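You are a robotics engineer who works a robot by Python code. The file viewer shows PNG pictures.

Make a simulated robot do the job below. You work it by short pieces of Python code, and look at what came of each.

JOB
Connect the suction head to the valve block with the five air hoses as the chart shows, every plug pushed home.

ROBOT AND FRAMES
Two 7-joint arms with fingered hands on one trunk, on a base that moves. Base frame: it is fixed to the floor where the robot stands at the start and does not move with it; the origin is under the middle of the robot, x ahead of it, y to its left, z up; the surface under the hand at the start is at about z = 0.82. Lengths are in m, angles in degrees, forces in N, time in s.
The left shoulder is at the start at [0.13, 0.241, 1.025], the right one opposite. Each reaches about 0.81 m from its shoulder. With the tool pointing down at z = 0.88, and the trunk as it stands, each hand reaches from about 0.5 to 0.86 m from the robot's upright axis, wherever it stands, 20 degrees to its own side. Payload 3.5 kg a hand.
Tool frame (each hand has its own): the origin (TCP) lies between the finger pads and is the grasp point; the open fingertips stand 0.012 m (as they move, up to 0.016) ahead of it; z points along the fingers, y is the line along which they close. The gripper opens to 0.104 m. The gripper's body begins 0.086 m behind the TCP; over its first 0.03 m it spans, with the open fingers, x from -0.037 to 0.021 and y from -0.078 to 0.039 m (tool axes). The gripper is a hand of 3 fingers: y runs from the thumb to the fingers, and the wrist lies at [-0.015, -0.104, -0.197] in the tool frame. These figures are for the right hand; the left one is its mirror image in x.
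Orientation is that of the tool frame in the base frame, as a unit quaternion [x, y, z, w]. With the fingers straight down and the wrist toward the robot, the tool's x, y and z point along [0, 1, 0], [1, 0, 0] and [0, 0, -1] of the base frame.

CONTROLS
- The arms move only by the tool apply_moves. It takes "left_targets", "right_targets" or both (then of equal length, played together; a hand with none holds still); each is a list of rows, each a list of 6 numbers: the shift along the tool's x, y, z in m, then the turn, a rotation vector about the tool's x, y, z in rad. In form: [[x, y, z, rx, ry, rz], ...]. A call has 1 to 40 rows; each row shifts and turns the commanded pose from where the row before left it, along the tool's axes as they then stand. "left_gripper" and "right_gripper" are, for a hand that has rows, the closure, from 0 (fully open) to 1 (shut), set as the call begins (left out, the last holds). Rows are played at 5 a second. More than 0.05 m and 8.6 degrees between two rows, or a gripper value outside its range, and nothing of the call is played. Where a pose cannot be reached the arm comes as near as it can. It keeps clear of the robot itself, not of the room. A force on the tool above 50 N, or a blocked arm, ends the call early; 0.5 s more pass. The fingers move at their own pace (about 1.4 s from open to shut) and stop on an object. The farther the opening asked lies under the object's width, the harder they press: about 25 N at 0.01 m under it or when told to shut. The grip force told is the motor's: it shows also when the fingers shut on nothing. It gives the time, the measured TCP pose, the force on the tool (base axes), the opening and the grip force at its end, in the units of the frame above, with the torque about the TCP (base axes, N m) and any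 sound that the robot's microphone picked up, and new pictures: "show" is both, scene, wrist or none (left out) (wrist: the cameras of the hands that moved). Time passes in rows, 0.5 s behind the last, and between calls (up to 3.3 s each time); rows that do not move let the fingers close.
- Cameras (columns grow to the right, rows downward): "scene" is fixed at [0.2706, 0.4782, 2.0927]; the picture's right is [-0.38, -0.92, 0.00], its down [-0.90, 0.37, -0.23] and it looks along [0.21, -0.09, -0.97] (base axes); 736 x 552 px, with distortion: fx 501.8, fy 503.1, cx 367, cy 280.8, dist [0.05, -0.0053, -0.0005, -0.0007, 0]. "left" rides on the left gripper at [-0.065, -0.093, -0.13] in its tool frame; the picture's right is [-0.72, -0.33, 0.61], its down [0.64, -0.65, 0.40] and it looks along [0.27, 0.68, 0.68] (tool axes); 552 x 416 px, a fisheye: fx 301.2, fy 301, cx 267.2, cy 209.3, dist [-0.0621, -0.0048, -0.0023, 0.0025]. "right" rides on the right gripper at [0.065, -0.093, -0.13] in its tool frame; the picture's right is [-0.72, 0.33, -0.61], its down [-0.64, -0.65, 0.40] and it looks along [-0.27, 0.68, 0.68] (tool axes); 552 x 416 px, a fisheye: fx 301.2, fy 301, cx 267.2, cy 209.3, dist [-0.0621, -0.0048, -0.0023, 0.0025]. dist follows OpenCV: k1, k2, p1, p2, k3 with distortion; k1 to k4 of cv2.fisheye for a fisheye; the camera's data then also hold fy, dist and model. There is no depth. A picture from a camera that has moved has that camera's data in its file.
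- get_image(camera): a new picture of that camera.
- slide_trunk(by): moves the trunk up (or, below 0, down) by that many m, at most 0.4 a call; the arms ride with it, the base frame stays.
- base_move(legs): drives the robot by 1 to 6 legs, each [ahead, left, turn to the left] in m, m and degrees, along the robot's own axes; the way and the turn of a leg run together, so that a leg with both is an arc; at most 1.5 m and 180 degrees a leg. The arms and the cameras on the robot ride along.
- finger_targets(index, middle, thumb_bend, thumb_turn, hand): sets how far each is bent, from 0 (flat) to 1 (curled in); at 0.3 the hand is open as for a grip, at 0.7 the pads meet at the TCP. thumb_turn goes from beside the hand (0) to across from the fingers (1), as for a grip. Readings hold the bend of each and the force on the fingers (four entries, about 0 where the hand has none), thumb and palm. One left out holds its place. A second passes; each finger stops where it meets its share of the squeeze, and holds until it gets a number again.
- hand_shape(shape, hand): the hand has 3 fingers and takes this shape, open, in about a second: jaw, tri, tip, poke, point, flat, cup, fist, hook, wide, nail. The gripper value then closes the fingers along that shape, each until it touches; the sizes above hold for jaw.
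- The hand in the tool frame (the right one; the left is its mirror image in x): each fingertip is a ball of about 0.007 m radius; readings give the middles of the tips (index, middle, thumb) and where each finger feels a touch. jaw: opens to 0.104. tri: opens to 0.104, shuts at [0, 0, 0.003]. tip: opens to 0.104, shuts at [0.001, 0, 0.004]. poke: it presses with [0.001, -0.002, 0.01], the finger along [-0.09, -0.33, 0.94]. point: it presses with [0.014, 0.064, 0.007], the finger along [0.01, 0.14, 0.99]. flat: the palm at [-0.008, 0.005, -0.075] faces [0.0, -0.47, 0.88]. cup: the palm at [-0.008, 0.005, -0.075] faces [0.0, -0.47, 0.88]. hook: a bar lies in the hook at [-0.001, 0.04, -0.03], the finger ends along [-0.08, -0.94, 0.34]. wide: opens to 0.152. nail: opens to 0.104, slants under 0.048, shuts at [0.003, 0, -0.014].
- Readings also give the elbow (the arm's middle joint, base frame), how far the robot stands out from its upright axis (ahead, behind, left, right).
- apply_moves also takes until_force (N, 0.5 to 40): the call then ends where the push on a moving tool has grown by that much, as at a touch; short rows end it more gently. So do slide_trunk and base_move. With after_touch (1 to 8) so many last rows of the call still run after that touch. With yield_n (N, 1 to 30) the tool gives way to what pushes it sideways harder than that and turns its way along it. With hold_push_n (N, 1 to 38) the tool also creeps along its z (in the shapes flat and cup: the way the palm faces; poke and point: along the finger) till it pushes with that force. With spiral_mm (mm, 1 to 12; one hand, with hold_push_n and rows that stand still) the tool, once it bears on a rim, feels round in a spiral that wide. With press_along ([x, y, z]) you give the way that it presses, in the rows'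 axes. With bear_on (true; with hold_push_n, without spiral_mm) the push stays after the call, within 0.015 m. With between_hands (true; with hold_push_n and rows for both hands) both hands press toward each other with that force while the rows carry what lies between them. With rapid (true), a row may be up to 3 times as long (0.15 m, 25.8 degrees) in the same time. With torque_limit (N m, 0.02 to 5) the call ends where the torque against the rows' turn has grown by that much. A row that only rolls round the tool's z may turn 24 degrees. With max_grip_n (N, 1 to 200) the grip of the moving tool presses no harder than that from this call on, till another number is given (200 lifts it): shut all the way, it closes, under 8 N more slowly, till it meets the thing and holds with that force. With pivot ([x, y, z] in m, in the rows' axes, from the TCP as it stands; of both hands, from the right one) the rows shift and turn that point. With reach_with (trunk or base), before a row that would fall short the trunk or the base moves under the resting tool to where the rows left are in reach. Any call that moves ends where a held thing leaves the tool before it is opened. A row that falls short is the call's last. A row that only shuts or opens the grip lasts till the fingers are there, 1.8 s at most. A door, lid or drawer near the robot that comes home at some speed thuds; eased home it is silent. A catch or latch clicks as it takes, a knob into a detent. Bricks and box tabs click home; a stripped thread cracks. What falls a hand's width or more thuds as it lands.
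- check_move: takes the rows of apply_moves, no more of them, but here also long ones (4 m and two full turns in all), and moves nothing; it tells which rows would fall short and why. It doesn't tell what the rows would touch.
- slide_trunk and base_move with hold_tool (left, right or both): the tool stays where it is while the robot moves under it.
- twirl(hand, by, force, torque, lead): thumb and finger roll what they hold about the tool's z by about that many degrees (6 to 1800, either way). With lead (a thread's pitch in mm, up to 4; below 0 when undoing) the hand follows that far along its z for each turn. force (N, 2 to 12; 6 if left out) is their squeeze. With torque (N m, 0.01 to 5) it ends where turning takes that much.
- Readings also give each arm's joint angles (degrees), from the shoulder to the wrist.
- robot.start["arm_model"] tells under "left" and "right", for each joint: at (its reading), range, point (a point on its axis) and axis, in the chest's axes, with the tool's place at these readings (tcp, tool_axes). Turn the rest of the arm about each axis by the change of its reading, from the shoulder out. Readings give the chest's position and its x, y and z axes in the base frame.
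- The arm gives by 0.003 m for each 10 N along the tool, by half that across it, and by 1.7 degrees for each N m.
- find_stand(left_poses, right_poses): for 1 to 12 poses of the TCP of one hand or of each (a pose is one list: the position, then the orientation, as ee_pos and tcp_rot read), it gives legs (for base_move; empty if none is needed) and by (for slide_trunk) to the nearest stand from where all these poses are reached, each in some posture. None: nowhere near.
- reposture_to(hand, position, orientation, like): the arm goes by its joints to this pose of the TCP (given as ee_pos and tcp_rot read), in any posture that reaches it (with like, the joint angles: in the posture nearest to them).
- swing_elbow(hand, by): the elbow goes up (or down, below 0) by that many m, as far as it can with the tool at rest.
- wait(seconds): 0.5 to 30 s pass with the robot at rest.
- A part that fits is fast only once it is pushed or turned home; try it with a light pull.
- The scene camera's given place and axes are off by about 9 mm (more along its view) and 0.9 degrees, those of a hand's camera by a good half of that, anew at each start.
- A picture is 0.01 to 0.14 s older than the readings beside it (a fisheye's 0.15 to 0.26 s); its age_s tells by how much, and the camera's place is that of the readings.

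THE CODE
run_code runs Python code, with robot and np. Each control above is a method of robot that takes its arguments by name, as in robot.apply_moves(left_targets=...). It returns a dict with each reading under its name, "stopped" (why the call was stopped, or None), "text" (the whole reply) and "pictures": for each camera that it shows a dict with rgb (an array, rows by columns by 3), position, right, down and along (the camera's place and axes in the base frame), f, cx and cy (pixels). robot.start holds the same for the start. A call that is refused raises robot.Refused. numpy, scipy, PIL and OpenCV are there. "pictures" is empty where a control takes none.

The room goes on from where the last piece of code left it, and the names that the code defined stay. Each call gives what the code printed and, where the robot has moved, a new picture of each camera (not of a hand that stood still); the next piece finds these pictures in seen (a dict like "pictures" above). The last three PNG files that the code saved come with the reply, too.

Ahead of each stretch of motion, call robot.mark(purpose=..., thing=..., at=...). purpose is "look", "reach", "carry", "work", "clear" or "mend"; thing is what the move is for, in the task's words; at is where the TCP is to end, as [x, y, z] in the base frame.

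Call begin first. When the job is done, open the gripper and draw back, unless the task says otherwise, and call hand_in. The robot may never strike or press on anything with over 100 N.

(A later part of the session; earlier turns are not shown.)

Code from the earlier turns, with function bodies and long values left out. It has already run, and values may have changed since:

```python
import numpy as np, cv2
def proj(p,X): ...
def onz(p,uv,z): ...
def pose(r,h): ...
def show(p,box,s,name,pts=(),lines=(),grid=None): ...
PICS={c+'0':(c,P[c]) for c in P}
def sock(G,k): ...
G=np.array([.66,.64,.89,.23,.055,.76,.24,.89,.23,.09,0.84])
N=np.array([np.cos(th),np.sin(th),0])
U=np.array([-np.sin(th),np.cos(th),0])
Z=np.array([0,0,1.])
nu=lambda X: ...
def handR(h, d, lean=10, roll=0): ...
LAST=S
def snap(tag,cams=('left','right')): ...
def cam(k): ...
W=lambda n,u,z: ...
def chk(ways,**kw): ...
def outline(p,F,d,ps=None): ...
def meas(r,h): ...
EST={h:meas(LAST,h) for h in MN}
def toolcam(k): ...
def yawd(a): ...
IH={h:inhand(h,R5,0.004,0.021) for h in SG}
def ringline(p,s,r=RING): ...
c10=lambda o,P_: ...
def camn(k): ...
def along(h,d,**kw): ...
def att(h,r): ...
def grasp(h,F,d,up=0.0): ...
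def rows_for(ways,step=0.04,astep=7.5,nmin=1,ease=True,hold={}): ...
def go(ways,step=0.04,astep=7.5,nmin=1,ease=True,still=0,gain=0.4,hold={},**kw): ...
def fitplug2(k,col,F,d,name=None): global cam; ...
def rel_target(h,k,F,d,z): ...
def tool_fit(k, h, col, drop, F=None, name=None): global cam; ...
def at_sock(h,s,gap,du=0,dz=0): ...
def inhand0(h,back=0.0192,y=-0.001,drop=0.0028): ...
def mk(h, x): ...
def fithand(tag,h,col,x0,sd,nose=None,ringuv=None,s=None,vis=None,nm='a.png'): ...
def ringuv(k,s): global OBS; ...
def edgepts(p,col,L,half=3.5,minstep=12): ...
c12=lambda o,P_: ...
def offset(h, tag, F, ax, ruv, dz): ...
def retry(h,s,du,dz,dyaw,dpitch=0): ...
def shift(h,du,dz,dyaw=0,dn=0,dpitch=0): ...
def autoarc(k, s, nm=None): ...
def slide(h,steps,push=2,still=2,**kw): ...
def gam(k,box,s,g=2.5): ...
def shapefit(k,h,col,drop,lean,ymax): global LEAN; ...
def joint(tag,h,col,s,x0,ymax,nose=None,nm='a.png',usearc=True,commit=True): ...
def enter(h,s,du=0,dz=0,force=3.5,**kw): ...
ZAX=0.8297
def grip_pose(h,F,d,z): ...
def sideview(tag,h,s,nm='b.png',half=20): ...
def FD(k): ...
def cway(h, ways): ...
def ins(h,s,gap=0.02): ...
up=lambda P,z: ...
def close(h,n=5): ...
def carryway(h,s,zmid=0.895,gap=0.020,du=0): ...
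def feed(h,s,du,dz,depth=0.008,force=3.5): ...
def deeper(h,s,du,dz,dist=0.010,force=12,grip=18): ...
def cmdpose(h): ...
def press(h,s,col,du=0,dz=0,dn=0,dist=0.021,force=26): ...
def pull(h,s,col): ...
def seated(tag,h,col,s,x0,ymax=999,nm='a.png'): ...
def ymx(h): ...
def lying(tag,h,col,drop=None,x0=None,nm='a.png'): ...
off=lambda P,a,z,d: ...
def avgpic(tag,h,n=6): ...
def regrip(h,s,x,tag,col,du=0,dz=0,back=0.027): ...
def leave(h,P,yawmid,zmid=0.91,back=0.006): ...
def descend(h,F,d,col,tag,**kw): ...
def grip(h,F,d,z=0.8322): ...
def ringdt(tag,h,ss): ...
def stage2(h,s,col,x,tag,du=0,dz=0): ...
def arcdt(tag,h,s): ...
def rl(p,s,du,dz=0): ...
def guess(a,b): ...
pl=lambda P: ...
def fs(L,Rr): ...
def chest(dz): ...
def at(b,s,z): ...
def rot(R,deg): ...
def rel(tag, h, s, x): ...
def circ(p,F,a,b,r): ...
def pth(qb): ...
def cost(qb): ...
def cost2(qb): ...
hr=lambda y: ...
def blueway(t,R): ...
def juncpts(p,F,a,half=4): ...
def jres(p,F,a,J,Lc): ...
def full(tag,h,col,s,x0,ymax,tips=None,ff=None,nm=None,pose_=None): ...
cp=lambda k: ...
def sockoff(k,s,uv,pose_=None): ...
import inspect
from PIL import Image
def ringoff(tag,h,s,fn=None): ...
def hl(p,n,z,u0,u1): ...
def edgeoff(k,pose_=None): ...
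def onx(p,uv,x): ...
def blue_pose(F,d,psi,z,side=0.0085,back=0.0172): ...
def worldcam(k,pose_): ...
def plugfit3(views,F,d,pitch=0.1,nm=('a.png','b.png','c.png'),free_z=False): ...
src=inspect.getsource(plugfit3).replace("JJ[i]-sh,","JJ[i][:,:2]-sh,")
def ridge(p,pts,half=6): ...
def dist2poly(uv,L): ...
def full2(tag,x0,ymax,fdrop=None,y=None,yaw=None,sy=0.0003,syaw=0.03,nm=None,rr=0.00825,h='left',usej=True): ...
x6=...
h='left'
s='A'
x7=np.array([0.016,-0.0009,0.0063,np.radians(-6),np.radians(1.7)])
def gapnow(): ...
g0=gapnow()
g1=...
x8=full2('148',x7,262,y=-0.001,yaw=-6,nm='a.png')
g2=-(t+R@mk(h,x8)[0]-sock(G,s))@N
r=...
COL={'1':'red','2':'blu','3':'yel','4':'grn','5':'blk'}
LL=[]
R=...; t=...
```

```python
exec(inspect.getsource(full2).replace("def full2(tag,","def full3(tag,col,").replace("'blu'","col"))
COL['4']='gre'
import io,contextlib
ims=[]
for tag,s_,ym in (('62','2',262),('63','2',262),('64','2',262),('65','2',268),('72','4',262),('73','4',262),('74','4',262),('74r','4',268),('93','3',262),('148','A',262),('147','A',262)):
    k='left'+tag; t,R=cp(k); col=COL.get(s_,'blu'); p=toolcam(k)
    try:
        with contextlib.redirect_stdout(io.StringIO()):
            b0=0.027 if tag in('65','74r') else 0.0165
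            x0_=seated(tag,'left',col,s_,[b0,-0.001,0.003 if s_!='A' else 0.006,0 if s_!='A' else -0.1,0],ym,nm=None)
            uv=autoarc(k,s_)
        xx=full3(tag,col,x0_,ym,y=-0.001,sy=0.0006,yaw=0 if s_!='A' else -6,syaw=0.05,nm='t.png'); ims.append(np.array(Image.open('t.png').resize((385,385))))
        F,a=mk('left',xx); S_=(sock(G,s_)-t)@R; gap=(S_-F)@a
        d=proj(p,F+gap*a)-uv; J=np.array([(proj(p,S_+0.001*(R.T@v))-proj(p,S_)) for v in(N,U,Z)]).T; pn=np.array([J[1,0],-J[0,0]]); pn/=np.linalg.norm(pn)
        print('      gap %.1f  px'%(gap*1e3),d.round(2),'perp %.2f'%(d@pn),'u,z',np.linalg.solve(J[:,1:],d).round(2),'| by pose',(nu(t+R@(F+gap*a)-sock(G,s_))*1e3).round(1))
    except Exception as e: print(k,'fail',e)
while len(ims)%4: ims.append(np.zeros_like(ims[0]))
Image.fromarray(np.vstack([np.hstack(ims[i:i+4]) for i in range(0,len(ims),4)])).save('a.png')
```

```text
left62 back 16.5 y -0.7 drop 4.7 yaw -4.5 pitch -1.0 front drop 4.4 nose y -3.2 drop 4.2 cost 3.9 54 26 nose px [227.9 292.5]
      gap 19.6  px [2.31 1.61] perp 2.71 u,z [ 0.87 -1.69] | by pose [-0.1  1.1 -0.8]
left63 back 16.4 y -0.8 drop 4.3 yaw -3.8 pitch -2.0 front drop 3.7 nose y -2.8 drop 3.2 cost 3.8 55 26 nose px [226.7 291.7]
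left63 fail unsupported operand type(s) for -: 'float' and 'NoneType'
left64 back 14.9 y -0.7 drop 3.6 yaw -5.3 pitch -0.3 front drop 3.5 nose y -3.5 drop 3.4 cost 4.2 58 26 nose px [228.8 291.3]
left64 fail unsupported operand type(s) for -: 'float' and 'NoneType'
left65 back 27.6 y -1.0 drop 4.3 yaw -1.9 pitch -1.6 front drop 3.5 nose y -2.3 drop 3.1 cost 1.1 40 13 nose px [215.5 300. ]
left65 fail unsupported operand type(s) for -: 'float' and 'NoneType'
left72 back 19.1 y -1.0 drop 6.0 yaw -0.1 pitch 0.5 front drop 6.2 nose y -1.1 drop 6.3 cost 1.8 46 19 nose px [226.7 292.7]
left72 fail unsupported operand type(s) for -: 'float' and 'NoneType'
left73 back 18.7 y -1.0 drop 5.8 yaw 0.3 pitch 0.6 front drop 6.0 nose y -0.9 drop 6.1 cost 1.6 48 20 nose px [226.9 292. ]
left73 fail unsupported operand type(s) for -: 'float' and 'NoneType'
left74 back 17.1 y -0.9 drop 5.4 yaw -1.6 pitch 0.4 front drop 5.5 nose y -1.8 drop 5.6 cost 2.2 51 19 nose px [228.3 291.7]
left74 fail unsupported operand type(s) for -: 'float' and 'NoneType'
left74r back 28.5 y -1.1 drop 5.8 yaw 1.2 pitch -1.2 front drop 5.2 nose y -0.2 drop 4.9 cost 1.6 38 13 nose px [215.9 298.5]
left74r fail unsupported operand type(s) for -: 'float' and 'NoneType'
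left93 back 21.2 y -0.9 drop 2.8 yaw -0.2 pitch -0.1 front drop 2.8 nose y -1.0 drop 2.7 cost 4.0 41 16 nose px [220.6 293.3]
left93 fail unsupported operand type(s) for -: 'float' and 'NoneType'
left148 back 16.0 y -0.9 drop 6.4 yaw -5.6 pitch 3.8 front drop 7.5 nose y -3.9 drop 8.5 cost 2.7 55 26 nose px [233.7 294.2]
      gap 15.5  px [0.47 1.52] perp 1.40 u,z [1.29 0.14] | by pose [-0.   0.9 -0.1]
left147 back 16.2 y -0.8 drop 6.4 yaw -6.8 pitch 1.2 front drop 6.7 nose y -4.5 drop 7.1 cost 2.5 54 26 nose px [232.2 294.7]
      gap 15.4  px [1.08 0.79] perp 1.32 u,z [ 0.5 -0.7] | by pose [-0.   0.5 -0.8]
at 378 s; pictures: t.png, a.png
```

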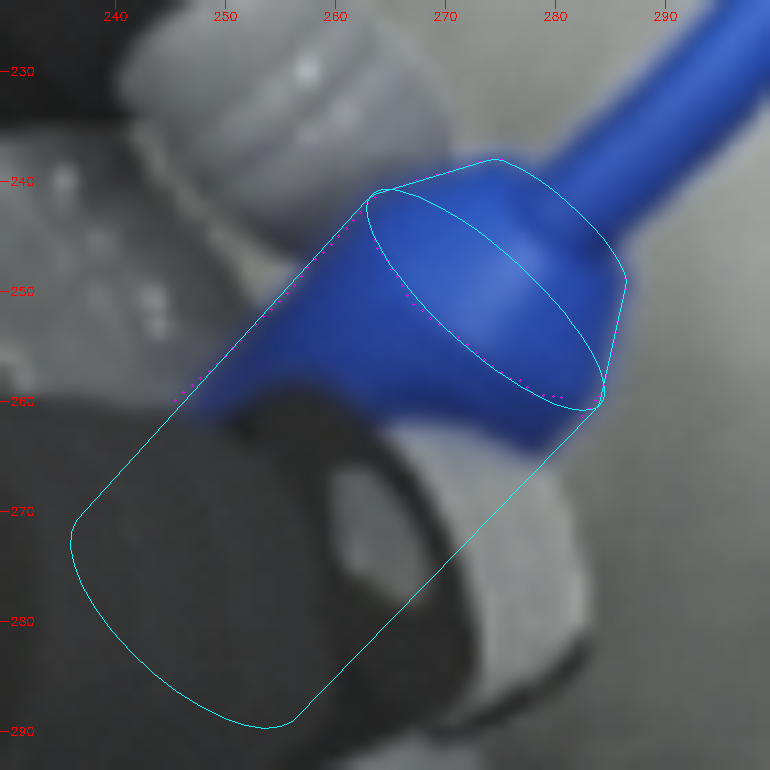

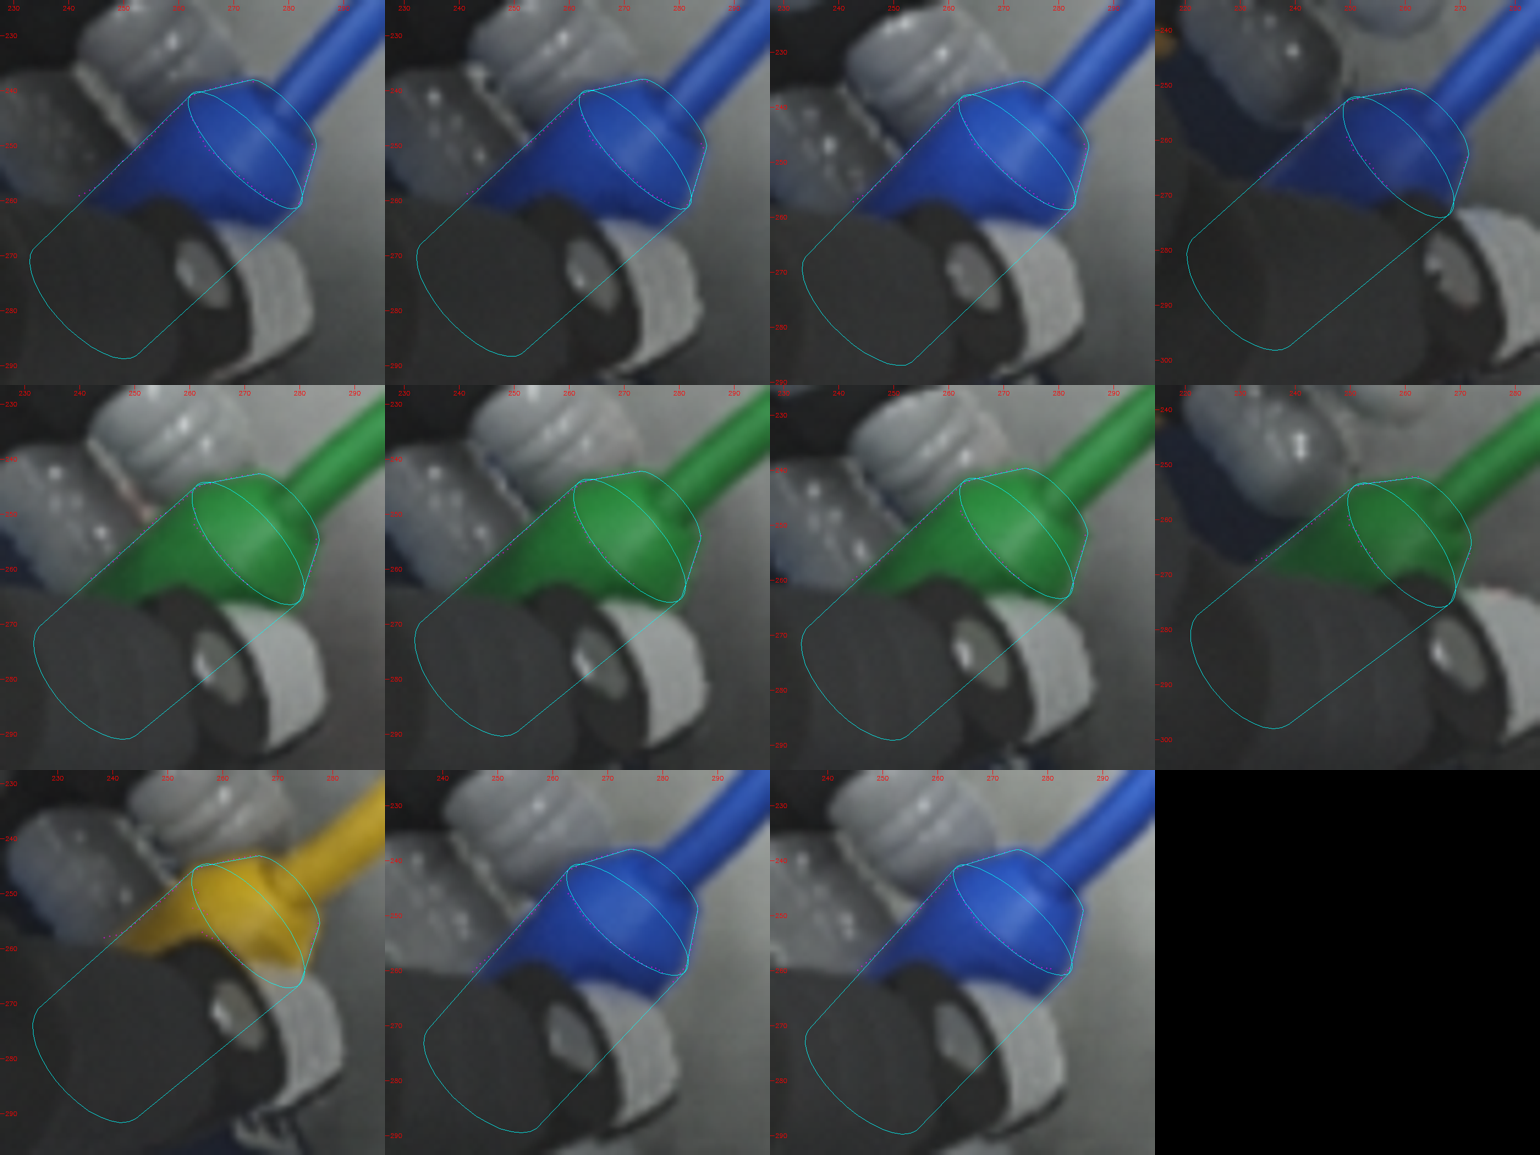

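```python
for tag,s_,ym in (('62','2',262),('63','2',262),('64','2',262),('65','2',268),('66','2',268),('72','4',262),('73','4',262),('74','4',262),('74r','4',268),('93','3',262),('148','A',262),('147','A',262)):
    k='left'+tag; t,R=cp(k); col=COL.get(s_,'blu'); p=toolcam(k)
    try:
        with contextlib.redirect_stdout(io.StringIO()):
            b0=0.027 if tag in('65','74r','66') else 0.0165
            x0_=seated(tag,'left',col,s_,[b0,-0.001,0.003 if s_!='A' else 0.006,0 if s_!='A' else -0.1,0],ym,nm=None)
            xx=full3(tag,col,x0_,ym,y=-0.001,sy=0.0002,yaw=0 if s_!='A' else -6,syaw=0.05)
        F,a=mk('left',xx); S_=(sock(G,s_)-t)@R; gap=(S_-F)@a; e=nu(t+R@(F+gap*a)-sock(G,s_))*1e3; eg=nu(t+R@(F-xx[0]*a)-sock(G,s_))*1e3; A=R@a
        print(k,s_,'gap %.1f'%(gap*1e3),'at face u,z',e[1:].round(1),'p %.1f q %.1f'%((1.195*e[1]-e[2])/1.56,(e[1]+1.195*e[2])/1.56),'| grip pt',eg[1:].round(1),'world yaw %.1f up %.1f'%(np.degrees(A@U),np.degrees(A[2])),'| in hand',(xx[:3]*1e3).round(1),np.degrees(xx[3:]).round(1))
    except Exception as e: print(k,'fail',e)
```

```text
left62 2 gap 19.6 at face u,z [ 1.5 -0.5] p 1.5 q 0.6 | grip pt [-1.4 -1.3] world yaw 4.7 up 1.4 | in hand [16.4 -1.   4.5] [-4.8 -1.1]
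left63 2 gap 9.6 at face u,z [ 0.1 -0.2] p 0.2 q -0.1 | grip pt [-0.5 -1.3] world yaw 1.4 up 2.3 | in hand [16.3 -1.   4. ] [-3.9 -2.1]
left64 2 gap 6.9 at face u,z [-0.   1.1] p -0.7 q 0.8 | grip pt [-1.1  1. ] world yaw 2.9 up 0.1 | in hand [14.8 -1.   3.3] [-5.5 -0.5]
left65 2 gap 8.3 at face u,z [-1.6  1.7] p -2.3 q 0.2 | grip pt [-2.7  0.2] world yaw 1.7 up 2.4 | in hand [27.6 -1.   4.2] [-1.9 -1.6]
left66 2 gap 2.3 at face u,z [-0.5  6.7] p -4.7 q 4.8 | grip pt [-0.5  2.5] world yaw 0.0 up 9.8 | in hand [22.2 -1.   1.5] [ 0.2 -8.7]
left72 4 gap 16.2 at face u,z [ 0.  -5.2] p 3.4 q -3.9 | grip pt [ 0.1 -4.8] world yaw -0.0 up -0.6 | in hand [19.1 -1.   6. ] [-0.1  0.6]
left73 4 gap 9.6 at face u,z [-2.5 -2.3] p -0.5 q -3.4 | grip pt [-2.3 -1.9] world yaw -0.4 up -0.7 | in hand [18.7 -1.   5.8] [0.3 0.6]
left74 4 gap 6.7 at face u,z [-1.5 -3. ] p 0.8 q -3.2 | grip pt [-2.  -2.6] world yaw 1.1 up -0.9 | in hand [17.  -1.   5.3] [-1.8  0.3]
left74r 4 gap 6.9 at face u,z [-1.  -2.2] p 0.6 q -2.3 | grip pt [-0.5 -3. ] world yaw -0.8 up 1.3 | in hand [28.5 -1.   5.9] [ 1.2 -1.2]
left93 3 gap 6.3 at face u,z [-0.1  1.3] p -0.9 q 0.9 | grip pt [0.  1.7] world yaw -0.2 up -0.7 | in hand [21.2 -1.   2.7] [-0.4  0. ]
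left148 A gap 15.5 at face u,z [ 1. -0.] p 0.8 q 0.7 | grip pt [0.2 0.6] world yaw 1.5 up -1.1 | in hand [16.  -1.   6.3] [-5.7  3.7]
left147 A gap 15.5 at face u,z [ 0.7 -0.6] p 0.9 q -0.0 | grip pt [-0.8 -1.5] world yaw 2.7 up 1.6 | in hand [16.1 -1.   6.2] [-6.9  1.1]
at 378 s; pictures: none, as the robot has not moved
```

```python
h='left'; s='A'
x7=np.array([0.016,-0.001,0.0063,np.radians(-5.7),np.radians(3.7)]); IH[h]=mk(h,x7)
g0=gapnow()
robot.mark(purpose='work',thing='blue plug into port A',at=(EST[h][0]+0.005*N+0.002*Z).tolist())
r=slide(h,[(-0.0005,0.0007),(-0.0002,0.0007),(0.0002,0.0005),(0.0003,0.0004)],push=2.0,still=2)
g1=gapnow(); print('gap',g0,g1,r[h+'_width'],r[h+'_finger forces'])
snap('150',(h,))
x8=full2('150',x7,262,y=-0.001,yaw=-6,nm='a.png'); rel('150',h,s,x8)
t,R=meas(LAST,h); g2=-(t+R@mk(h,x8)[0]-sock(G,s))@N; print('gap',g2)
```

```text
t 380.0 stopped: stopped in row 6 (left hand): the held thing left the tool; the commanded pose is now the measured one | base [0.0691, 0.2675, 13.0] trunk [-0.136, 0.618]
  left nuz [0.7729 0.2393 0.8779] F [-0.1  0.5 -0.4] w 0.0 g 0.1 q [97, 6, -56, 53, 88, -84, -54] elb [0.55 0.49 1.  ]
  right nuz [ 0.6411 -0.0902  0.9802] F [-1.4 -0.2  0.1] w 0.0378 g 0.0 q [90, 60, -37, 90, 111, -104, -47] elb [ 0.42 -0.25  1.01]
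  > left joints allow a turn about the tool's z of: [20.0, -170.0]
  > stops so far: 1, the hardest at 54 N
  > stopped in row 6 (left hand): the held thing left the tool; the commanded pose is now the measured one
  est left [0.7725 0.2385 0.8781]
gap 0.015698080645333082 0.013432514450913365 0.0 [0.0, 0.0, 0.0, 0.0, 0.0, 0.1]
left150 back 18.4 y -1.0 drop 10.5 yaw -6.0 pitch 0.6 front drop 10.7 nose y -4.5 drop 10.9 cost 0.8 0 14 nose px [234.2 297.6]
left150 A ring shift [ 1.38 -2.26] 42
nose - ring px [-3.67  6.61] J [[-0.92, 0.5, -1.15], [0.92, 1.2, -0.26]] est [ 4.1  1.5 -0.9]
  n -5 -> u,z [12.05 12.4 ]
  n 0 -> u,z [6.86 6.15]
  n 0.5 -> u,z [6.34 5.52]
  n 1 -> u,z [5.82 4.9 ]
gap 0.010866000641771562
at 380 s; pictures: scene, left, a.png
```

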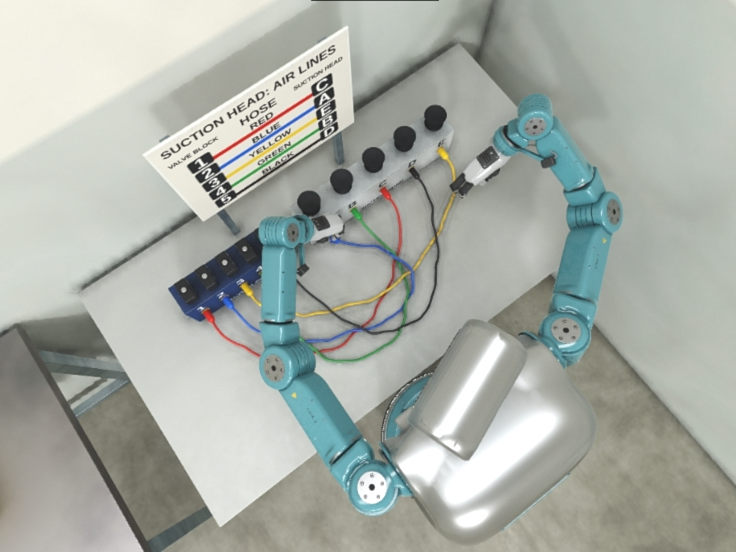

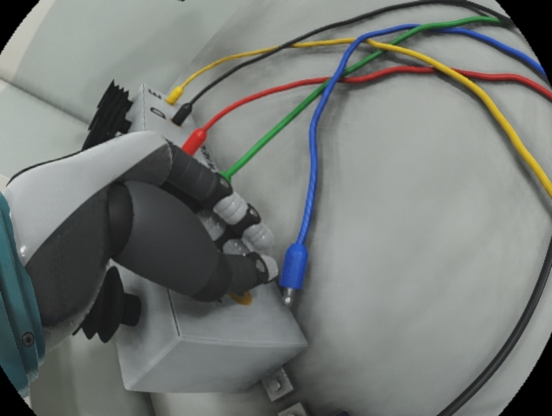

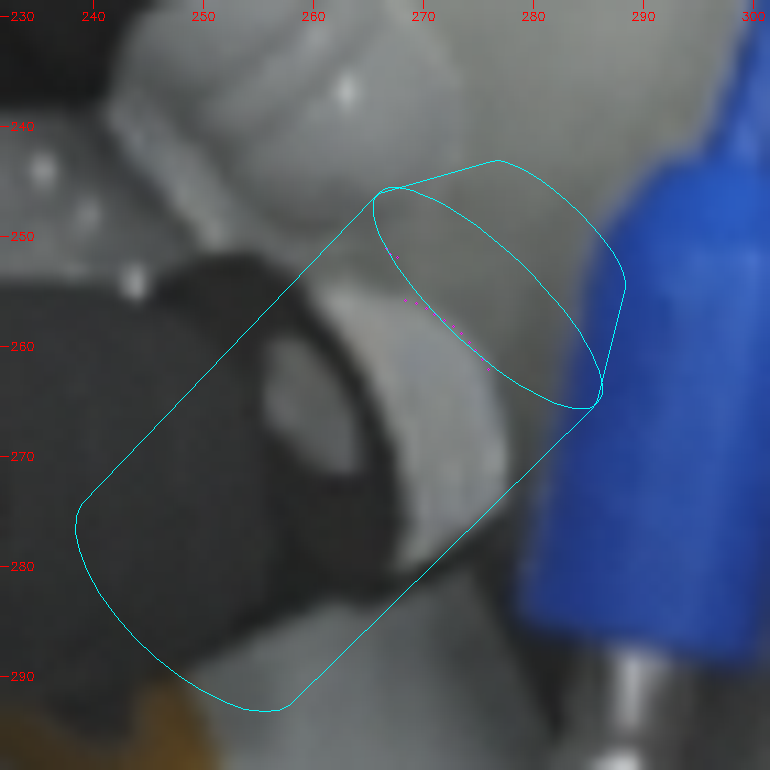

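```python
r=snap('151',('left','scene','right'))
t,R=meas(LAST,'left'); pL=worldcam('left151',(t,R)); sc4=cam('scene151')
A=onz(pL,np.array([291.,286]),ZAX); B=onz(pL,np.array([297.,244]),ZAX+0.003); dd=(A-B)*[1,1,0]; dd/=np.linalg.norm(dd); print(nu(A),nu(B),np.degrees(np.arctan2(dd@U,dd@N)))
F9,a9=plugfit4([(pL,999,True)],A-0.002*dd,dd,pitch=0.1)
show(pL,(255,225,335,320),9,'b.png',[proj(pL,F9+a9*g_) for g_ in(0.005,0.01,0.015)],grid=10)
show(sc4,(300,205,420,295),9,'c.png',lines=[outline(sc4,F9,a9)],grid=10)
```

```text
[0.7862 0.2384 0.8297] [0.7638 0.2176 0.8327] 42.820663760842905
front [0.787  0.2377 0.8296] yaw 45.9 pitch -3.8 shifts [0. 0.] cost 5.6 [110]
at 380 s; pictures: a.png, b.png, c.png
```

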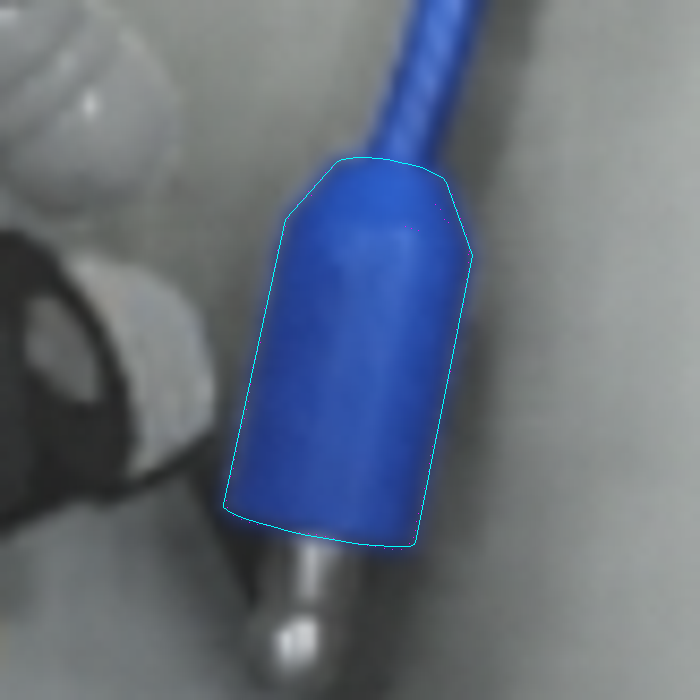

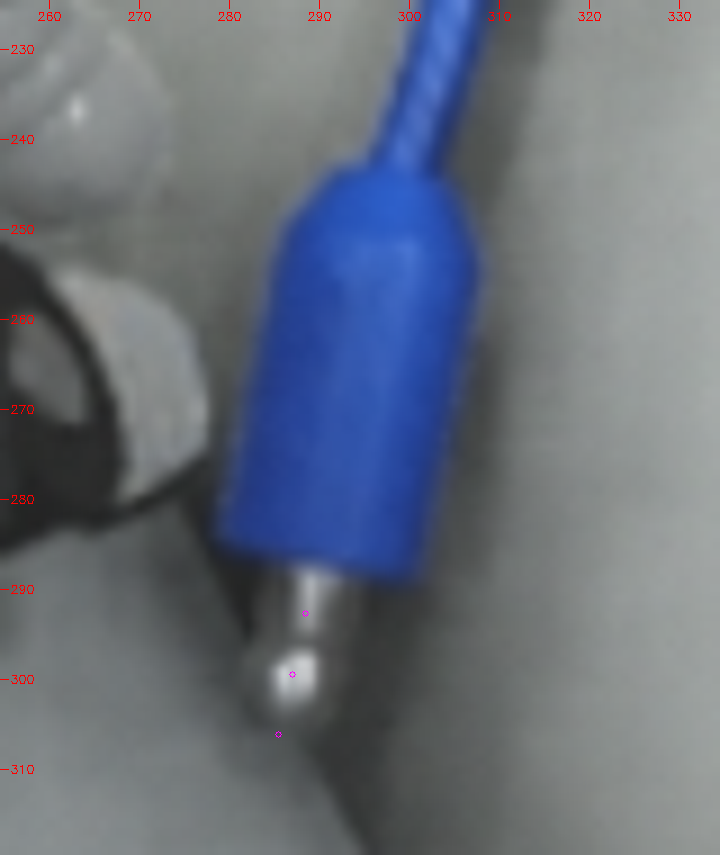

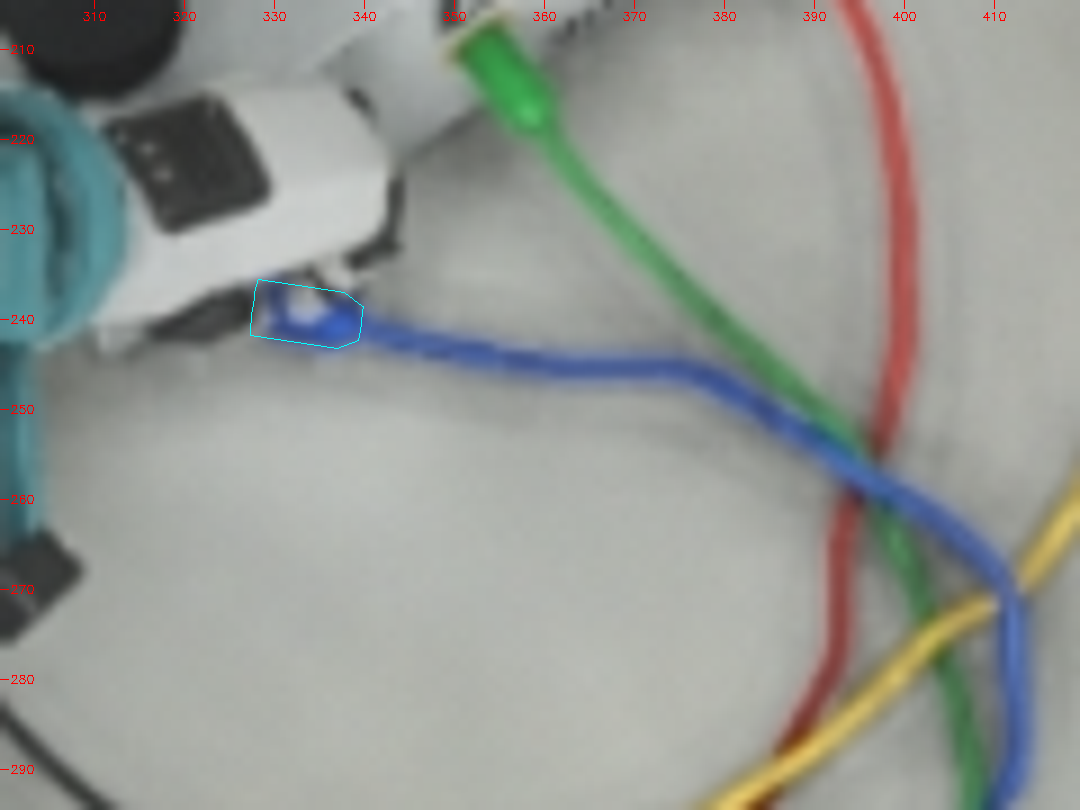

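```python
h='left'
t,R=meas(LAST,h); EST[h]=(t,R)
F10,d10,_=lying('151',h,'blu',x0=(lambda Ft,at_:(lambda yw:(lambda a0:[Ft[0]/a0[0],Ft[1]-Ft[0]/a0[0]*a0[1],yw])(mk(h,[0,0,0,yw,0])[1]))(np.arctan2(at_[1],at_[0])))(R.T@(F9-t),R.T@yawd(43))) if False else (None,None,None)
exec(inspect.getsource(plugfit3).replace("JJ[i]-sh,","JJ[i][:,:2]-sh,").replace("def plugfit3","def plugfit5").replace("sh/(0.001/","sh/(0.0001/").replace("x[4]/0.0004]","x[4]/0.0002,x[3]/0.005]")) if False else exec(src.replace("def plugfit3","def plugfit5").replace("sh/(0.001/","sh/(0.0001/").replace("x[4]/0.0004]","x[4]/0.0002,x[3]/0.005]"))
F10,d10=plugfit5([(pL,999,False)],F9,yawd(44),pitch=0.0)
nr=np.cross(d10,Z)  # to the plug's right
def fingers_vs_plug(P,w,F,d):
    t,R=P; nr=np.cross(d,Z); y=w/2+0.0072
    for nm,v in(('index',[-0.006,y,0.004]),('middle',[0.011,y,0.004]),('thumb',[0,-y-0.001,0.003])):
        X=t+R@np.array(v); print('   ',nm,'right %.1f along %.1f'%((X-F)@nr*1e3,(X-F)@d*1e3))
    print('    PIP n %.4f palm n %.4f'%((t+R@np.array([0.0154,y+0.013,-0.032]))@N+0.009,(t+R@np.array([0.028,0.03,-0.085]))@N))
S0=(W(0.764,0.2185,0.8345),handR(h,yawd(16),2)); fingers_vs_plug(S0,0.028,F10,d10)
S1=(W(0.7485,0.2495,0.8345),handR(h,yawd(53),2)); fingers_vs_plug(S1,0.028,W(0.7536,0.2452,ZAX)+0.0164*yawd(54),yawd(54))
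Sm=(W(0.7545,0.2335,0.8345),handR(h,yawd(33),2)); fingers_vs_plug(Sm,0.028,F10,d10)
rw=chk({h:[up(S0,0.028),up(S0,0.012),S0,Sm,S1]},step=0.01)
```

```text
front [0.7875 0.2381 0.8297] yaw 42.8 pitch -0.0 shifts [0.01 0.  ] cost 3.5 [111]
    index right 14.7 along -45.3
    middle right 22.4 along -30.2
    thumb right -21.3 along -20.4
    PIP n 0.7961 palm n 0.7963
    index right 14.4 along -22.1
    middle right 14.7 along -5.2
    thumb right -28.8 along -15.4
    PIP n 0.7934 palm n 0.7875
    index right 0.9 along -36.7
    middle right 3.8 along -20.0
    thumb right -40.9 along -23.4
    PIP n 0.7941 palm n 0.7918
13 rows: every row is in reach
left fingertips at the last pose, as now bent (base frame): [[0.678, 0.403, 0.831], [0.683, 0.419, 0.832], [0.668, 0.414, 0.832]]
at 380 s; pictures: scene, a.png
```

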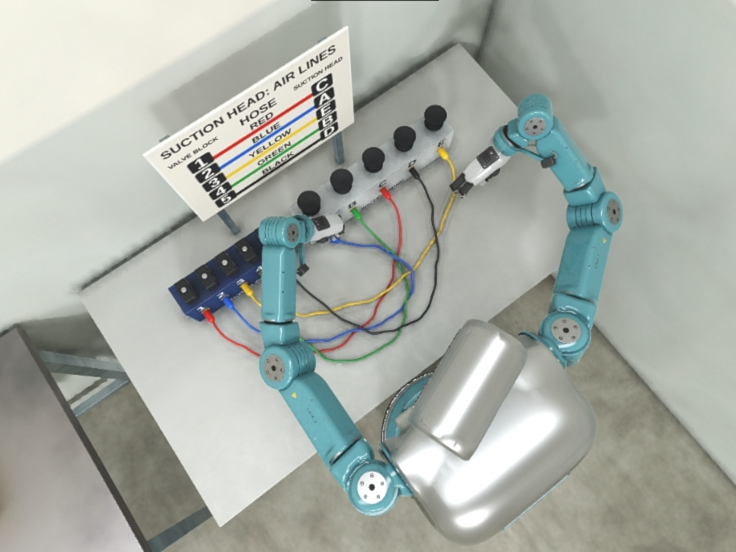

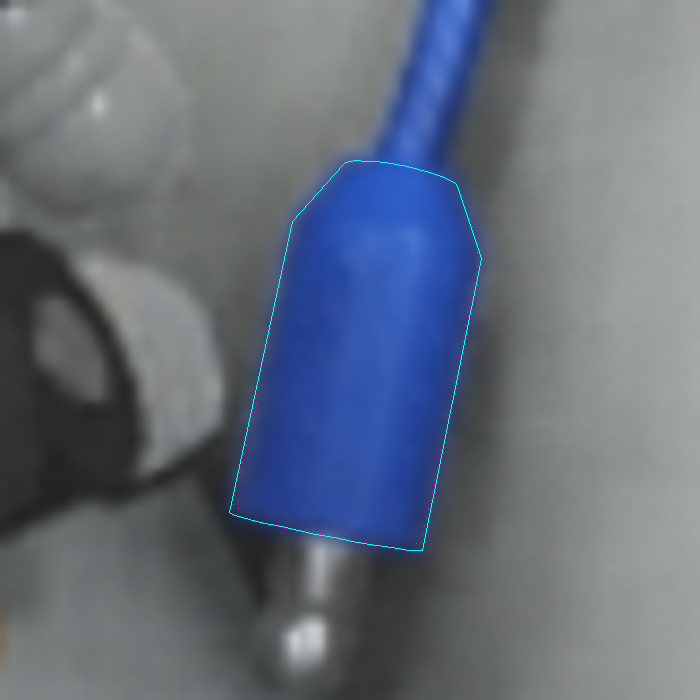

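```python
h='left'
S0=(W(0.7635,0.220,0.8345),handR(h,yawd(16),2))
robot.mark(purpose='mend',thing='reach behind the dropped blue plug to sweep it clear of the head',at=S0[0].tolist())
r=go({h:[(S0[0]+0.030*Z-0.001*N+0.002*U,handR(h,yawd(13),2)),up(S0,0.014),S0]},step=0.008,astep=6,ease=False,until_force=5,still=2,left_gripper=0.73,max_grip_n=10)
print(r[h+'_fingertips'],r[h+'_finger forces'])
snap('152',(h,)); t,R=meas(LAST,h); pL=worldcam('left152',(t,R))
show(pL,(200,190,320,320),7,'a.png',lines=[outline(pL,F10,d10),hl(pL,0.802,0.822,0.1,0.28),ringline(pL,'A')],grid=10)
```

```text
t 382.8 stopped: None | base [0.0691, 0.2675, 13.0] trunk [-0.136, 0.618]
  left nuz [0.7643 0.2202 0.8345] F [0.2 0.1 0.2] w 0.0263 g 0.0 q [90, 10, -59, 68, 76, -74, -26] elb [0.55 0.5  0.96]
  right nuz [ 0.6411 -0.0902  0.9802] F [ 0.4  0.1 -0.3] w 0.0378 g 0.1 q [90, 60, -37, 90, 111, -104, -47] elb [ 0.42 -0.25  1.01]
  > left joints allow a turn about the tool's z of: [30.0, -140.0]
  > stops so far: 1, the hardest at 54 N
  err left [0.2 0.3 0.1] [ 0.09 -0.   -0.16] ff [0.0, 0.0, 0.0, 0.0, 0.0, 0.1]
[[-0.0068, 0.0217, 0.004], [0.0113, 0.0209, 0.0049], [0.0, -0.0226, 0.0034]] [0.0, 0.0, 0.0, 0.0, 0.0, 0.1]
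at 383 s; pictures: scene, left, a.png
```

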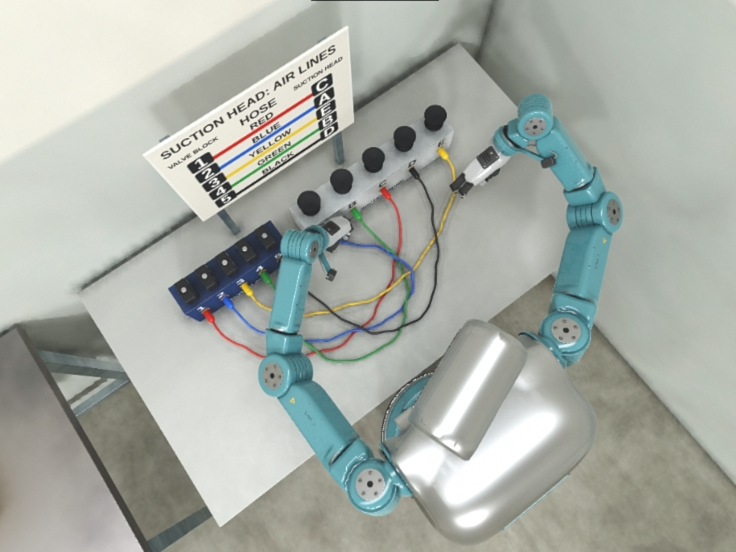

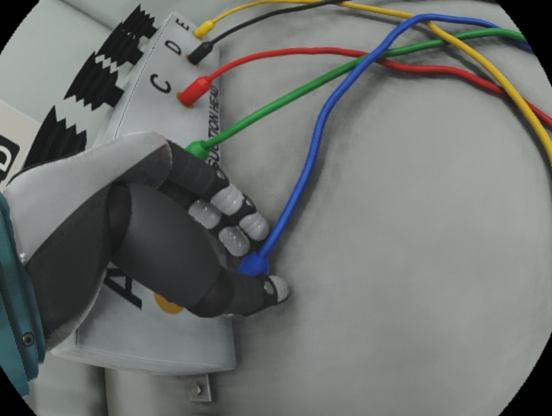

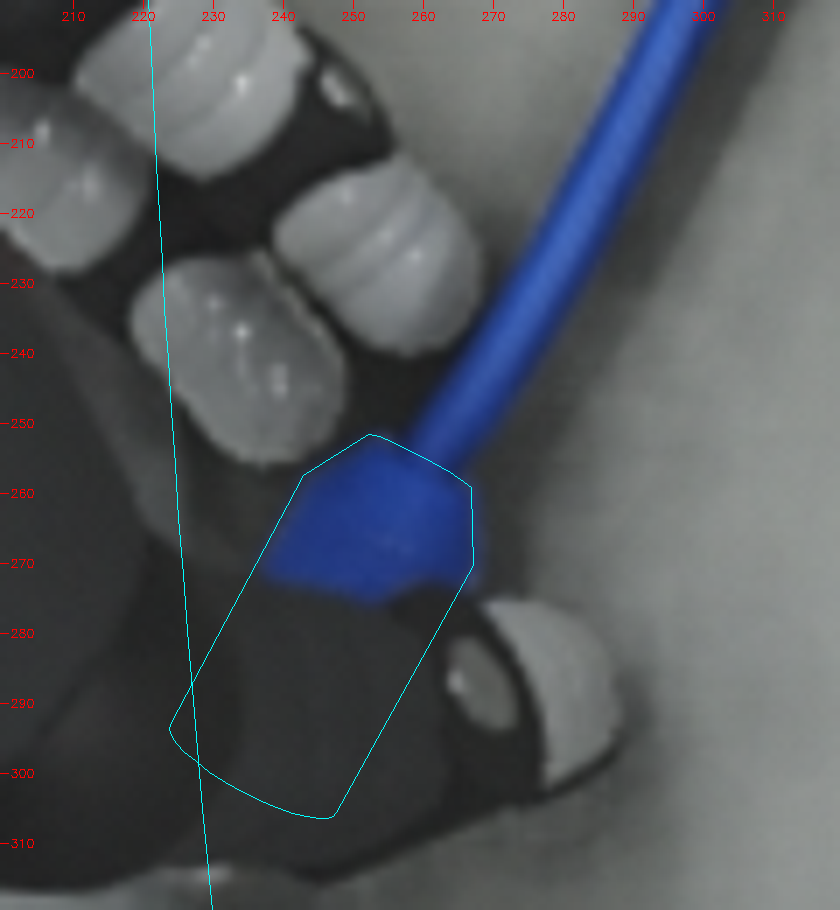

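```python
h='left'
Sm=(W(0.7555,0.2335,0.8345),handR(h,yawd(34),2))
robot.mark(purpose='mend',thing='sweep the blue plug clear of the head',at=S1[0].tolist())
r=go({h:[Sm,S1]},step=0.005,astep=5,ease=False,until_force=5,still=3)
print(r[h+'_fingertips'],r[h+'_finger forces'])
snap('153',(h,'scene','right')); t,R=meas(LAST,h); pL=worldcam('left153',(t,R))
show(pL,(200,190,320,320),7,'b.png',grid=10)
F8=t+R@np.array([0.016,0.005,0.005]); F8[2]=ZAX
try:
    F11,a11=plugfit5([(pL,270,False)],F8,yawd(54),pitch=0.0)
    print('in tool: front',(R.T@(F11-t)*1e3).round(1),'grip pt',(R.T@(F11-0.0164*a11-t)*1e3).round(1))
except Exception as e: print(e)
```

```text
t 385.2 stopped: None | base [0.0691, 0.2675, 13.0] trunk [-0.136, 0.618]
  left nuz [0.7498 0.2497 0.8359] F [-1.  -0.1  0.9] w 0.0263 g 0.1 q [87, 18, -63, 92, 51, -78, 27] elb [0.54 0.55 0.95]
  right nuz [ 0.6411 -0.0902  0.9802] F [0.  0.2 0.7] w 0.0378 g 0.1 q [91, 60, -37, 90, 111, -104, -47] elb [ 0.42 -0.25  1.01]
  > left joints allow a turn about the tool's z of: [80.0, -120.0]
  > stops so far: 1, the hardest at 54 N
  err left [ 0.4 -0.   1. ] [-0.07 -0.21  0.02] ff [0.1, 0.7, 0.1, 0.0, 0.1, 0.0]
[[-0.0068, 0.0217, 0.004], [0.0113, 0.0209, 0.0049], [0.0, -0.0226, 0.0034]] [0.1, 0.7, 0.1, 0.0, 0.1, 0.0]
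front [0.7661 0.2632 0.8296] yaw 53.6 pitch -0.0 shifts [0.02 0.01] cost 3.2 [83]
in tool: front [21.1  5.4  6.7] grip pt [4.7 5.6 6.1]
at 385 s; pictures: scene, left, b.png, a.png
```

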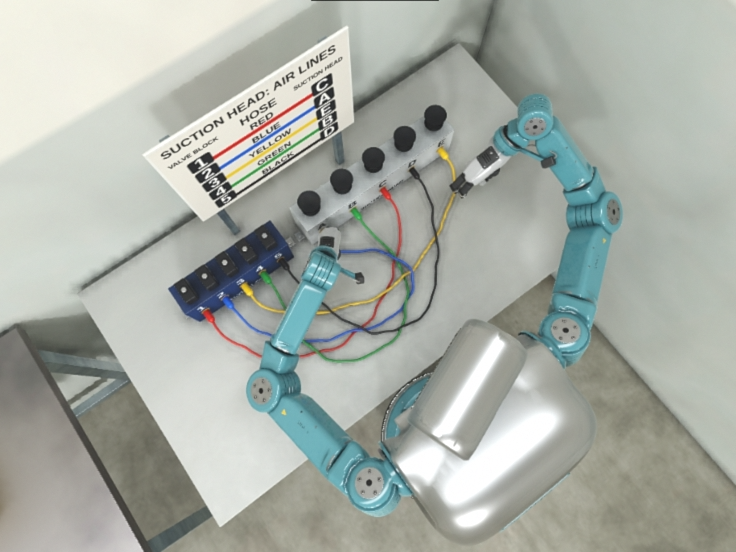

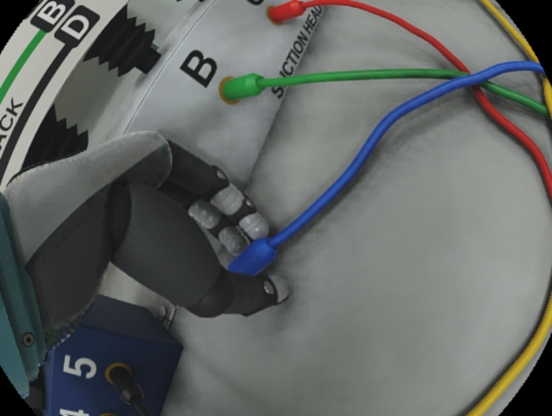

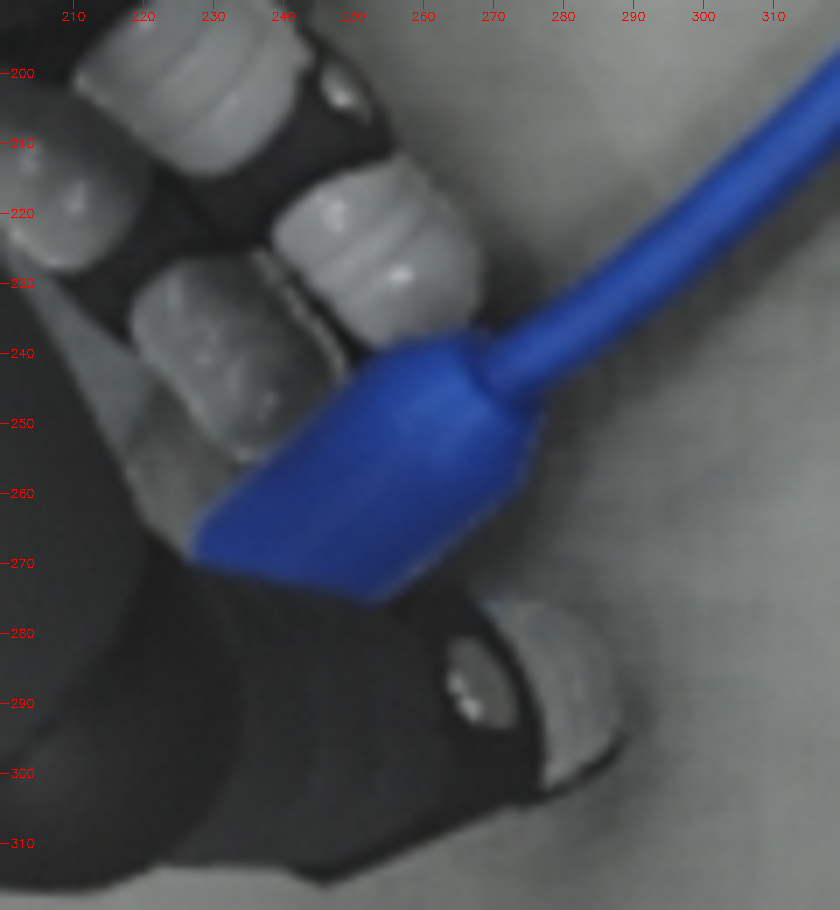

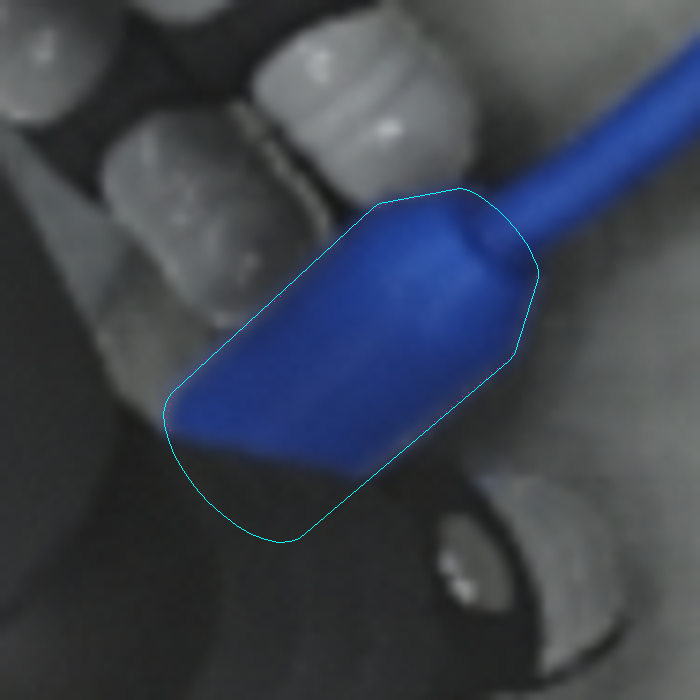

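```python
h='left'
t,R=meas(LAST,h); print(nu(t),nu(EST[h][0])); zc=EST[h][0][2]
EST[h]=(np.array([t[0],t[1],zc]),EST[h][1])
T=EST[h][0]+0.0046*yawd(53.6)+0.0015*yawd(53.6-90); T1=T.copy(); T1[2]=0.8338; T[2]=0.8312; R2=handR(h,yawd(53.5),2)
robot.mark(purpose='reach',thing='free plug of the blue hose',at=T.tolist())
r=go({h:[(T1,R2),(T,R2)]},step=0.003,ease=False,until_force=6,still=3)
print(r[h+'_fingertips'],r[h+'_finger forces'],r.get(h+'_touch'))
snap('154',(h,)); t,R=meas(LAST,h); pL=worldcam('left154',(t,R))
F8=t+R@np.array([0.0168,0.004,0.004]); F8[2]=ZAX
F11,a11=plugfit5([(pL,270,False)],F8,yawd(54),pitch=0.0)
print('in tool: front',(R.T@(F11-t)*1e3).round(1),'grip pt',(R.T@(F11-0.0164*a11-t)*1e3).round(1))
```

```text
[0.7489 0.2495 0.8355] [0.7487 0.2495 0.8349]
t 387.3 stopped: stopped in row 6 (left hand): the force on the tool changed by as much as was asked; the commanded pose now lies on the row's line, as far along as the tool got | base [0.0691, 0.2675, 13.0] trunk [-0.135, 0.619]
  left nuz [0.7504 0.2503 0.8328] F [-4.8 -0.6  0.2] w 0.0299 g 0.1 q [87, 18, -63, 91, 51, -78, 26] elb [0.53 0.55 0.95]
  right nuz [ 0.6407 -0.0902  0.9805] F [-0.1 -0.4  0.7] w 0.0378 g 0.0 q [91, 60, -37, 90, 111, -104, -47] elb [ 0.42 -0.25  1.01]
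  > left joints allow a turn about the tool's z of: [80.0, -120.0]
  > stops so far: 1, the hardest at 54 N
  > stopped in row 6 (left hand): the force on the tool changed by as much as was asked; the commanded pose now lies on the row's line, as far along as the tool got
  est left [0.7495 0.2502 0.8326]
[[-0.0068, 0.0217, 0.004], [0.0119, 0.0207, 0.0042], [-0.0004, -0.023, 0.0021]] [0.4, 5.3, 0.0, 0.0, 0.0, 0.0] [[-0.0095, 0.0221, 0.0121], [0.0168, 0.0541, -0.0312], None]
front [0.7649 0.2638 0.8296] yaw 55.1 pitch 0.0 shifts [0.02 0.01] cost 4.0 [87]
in tool: front [20.   4.   3.8] grip pt [3.6 4.7 3.1]
at 387 s; pictures: scene, left, a.png
```

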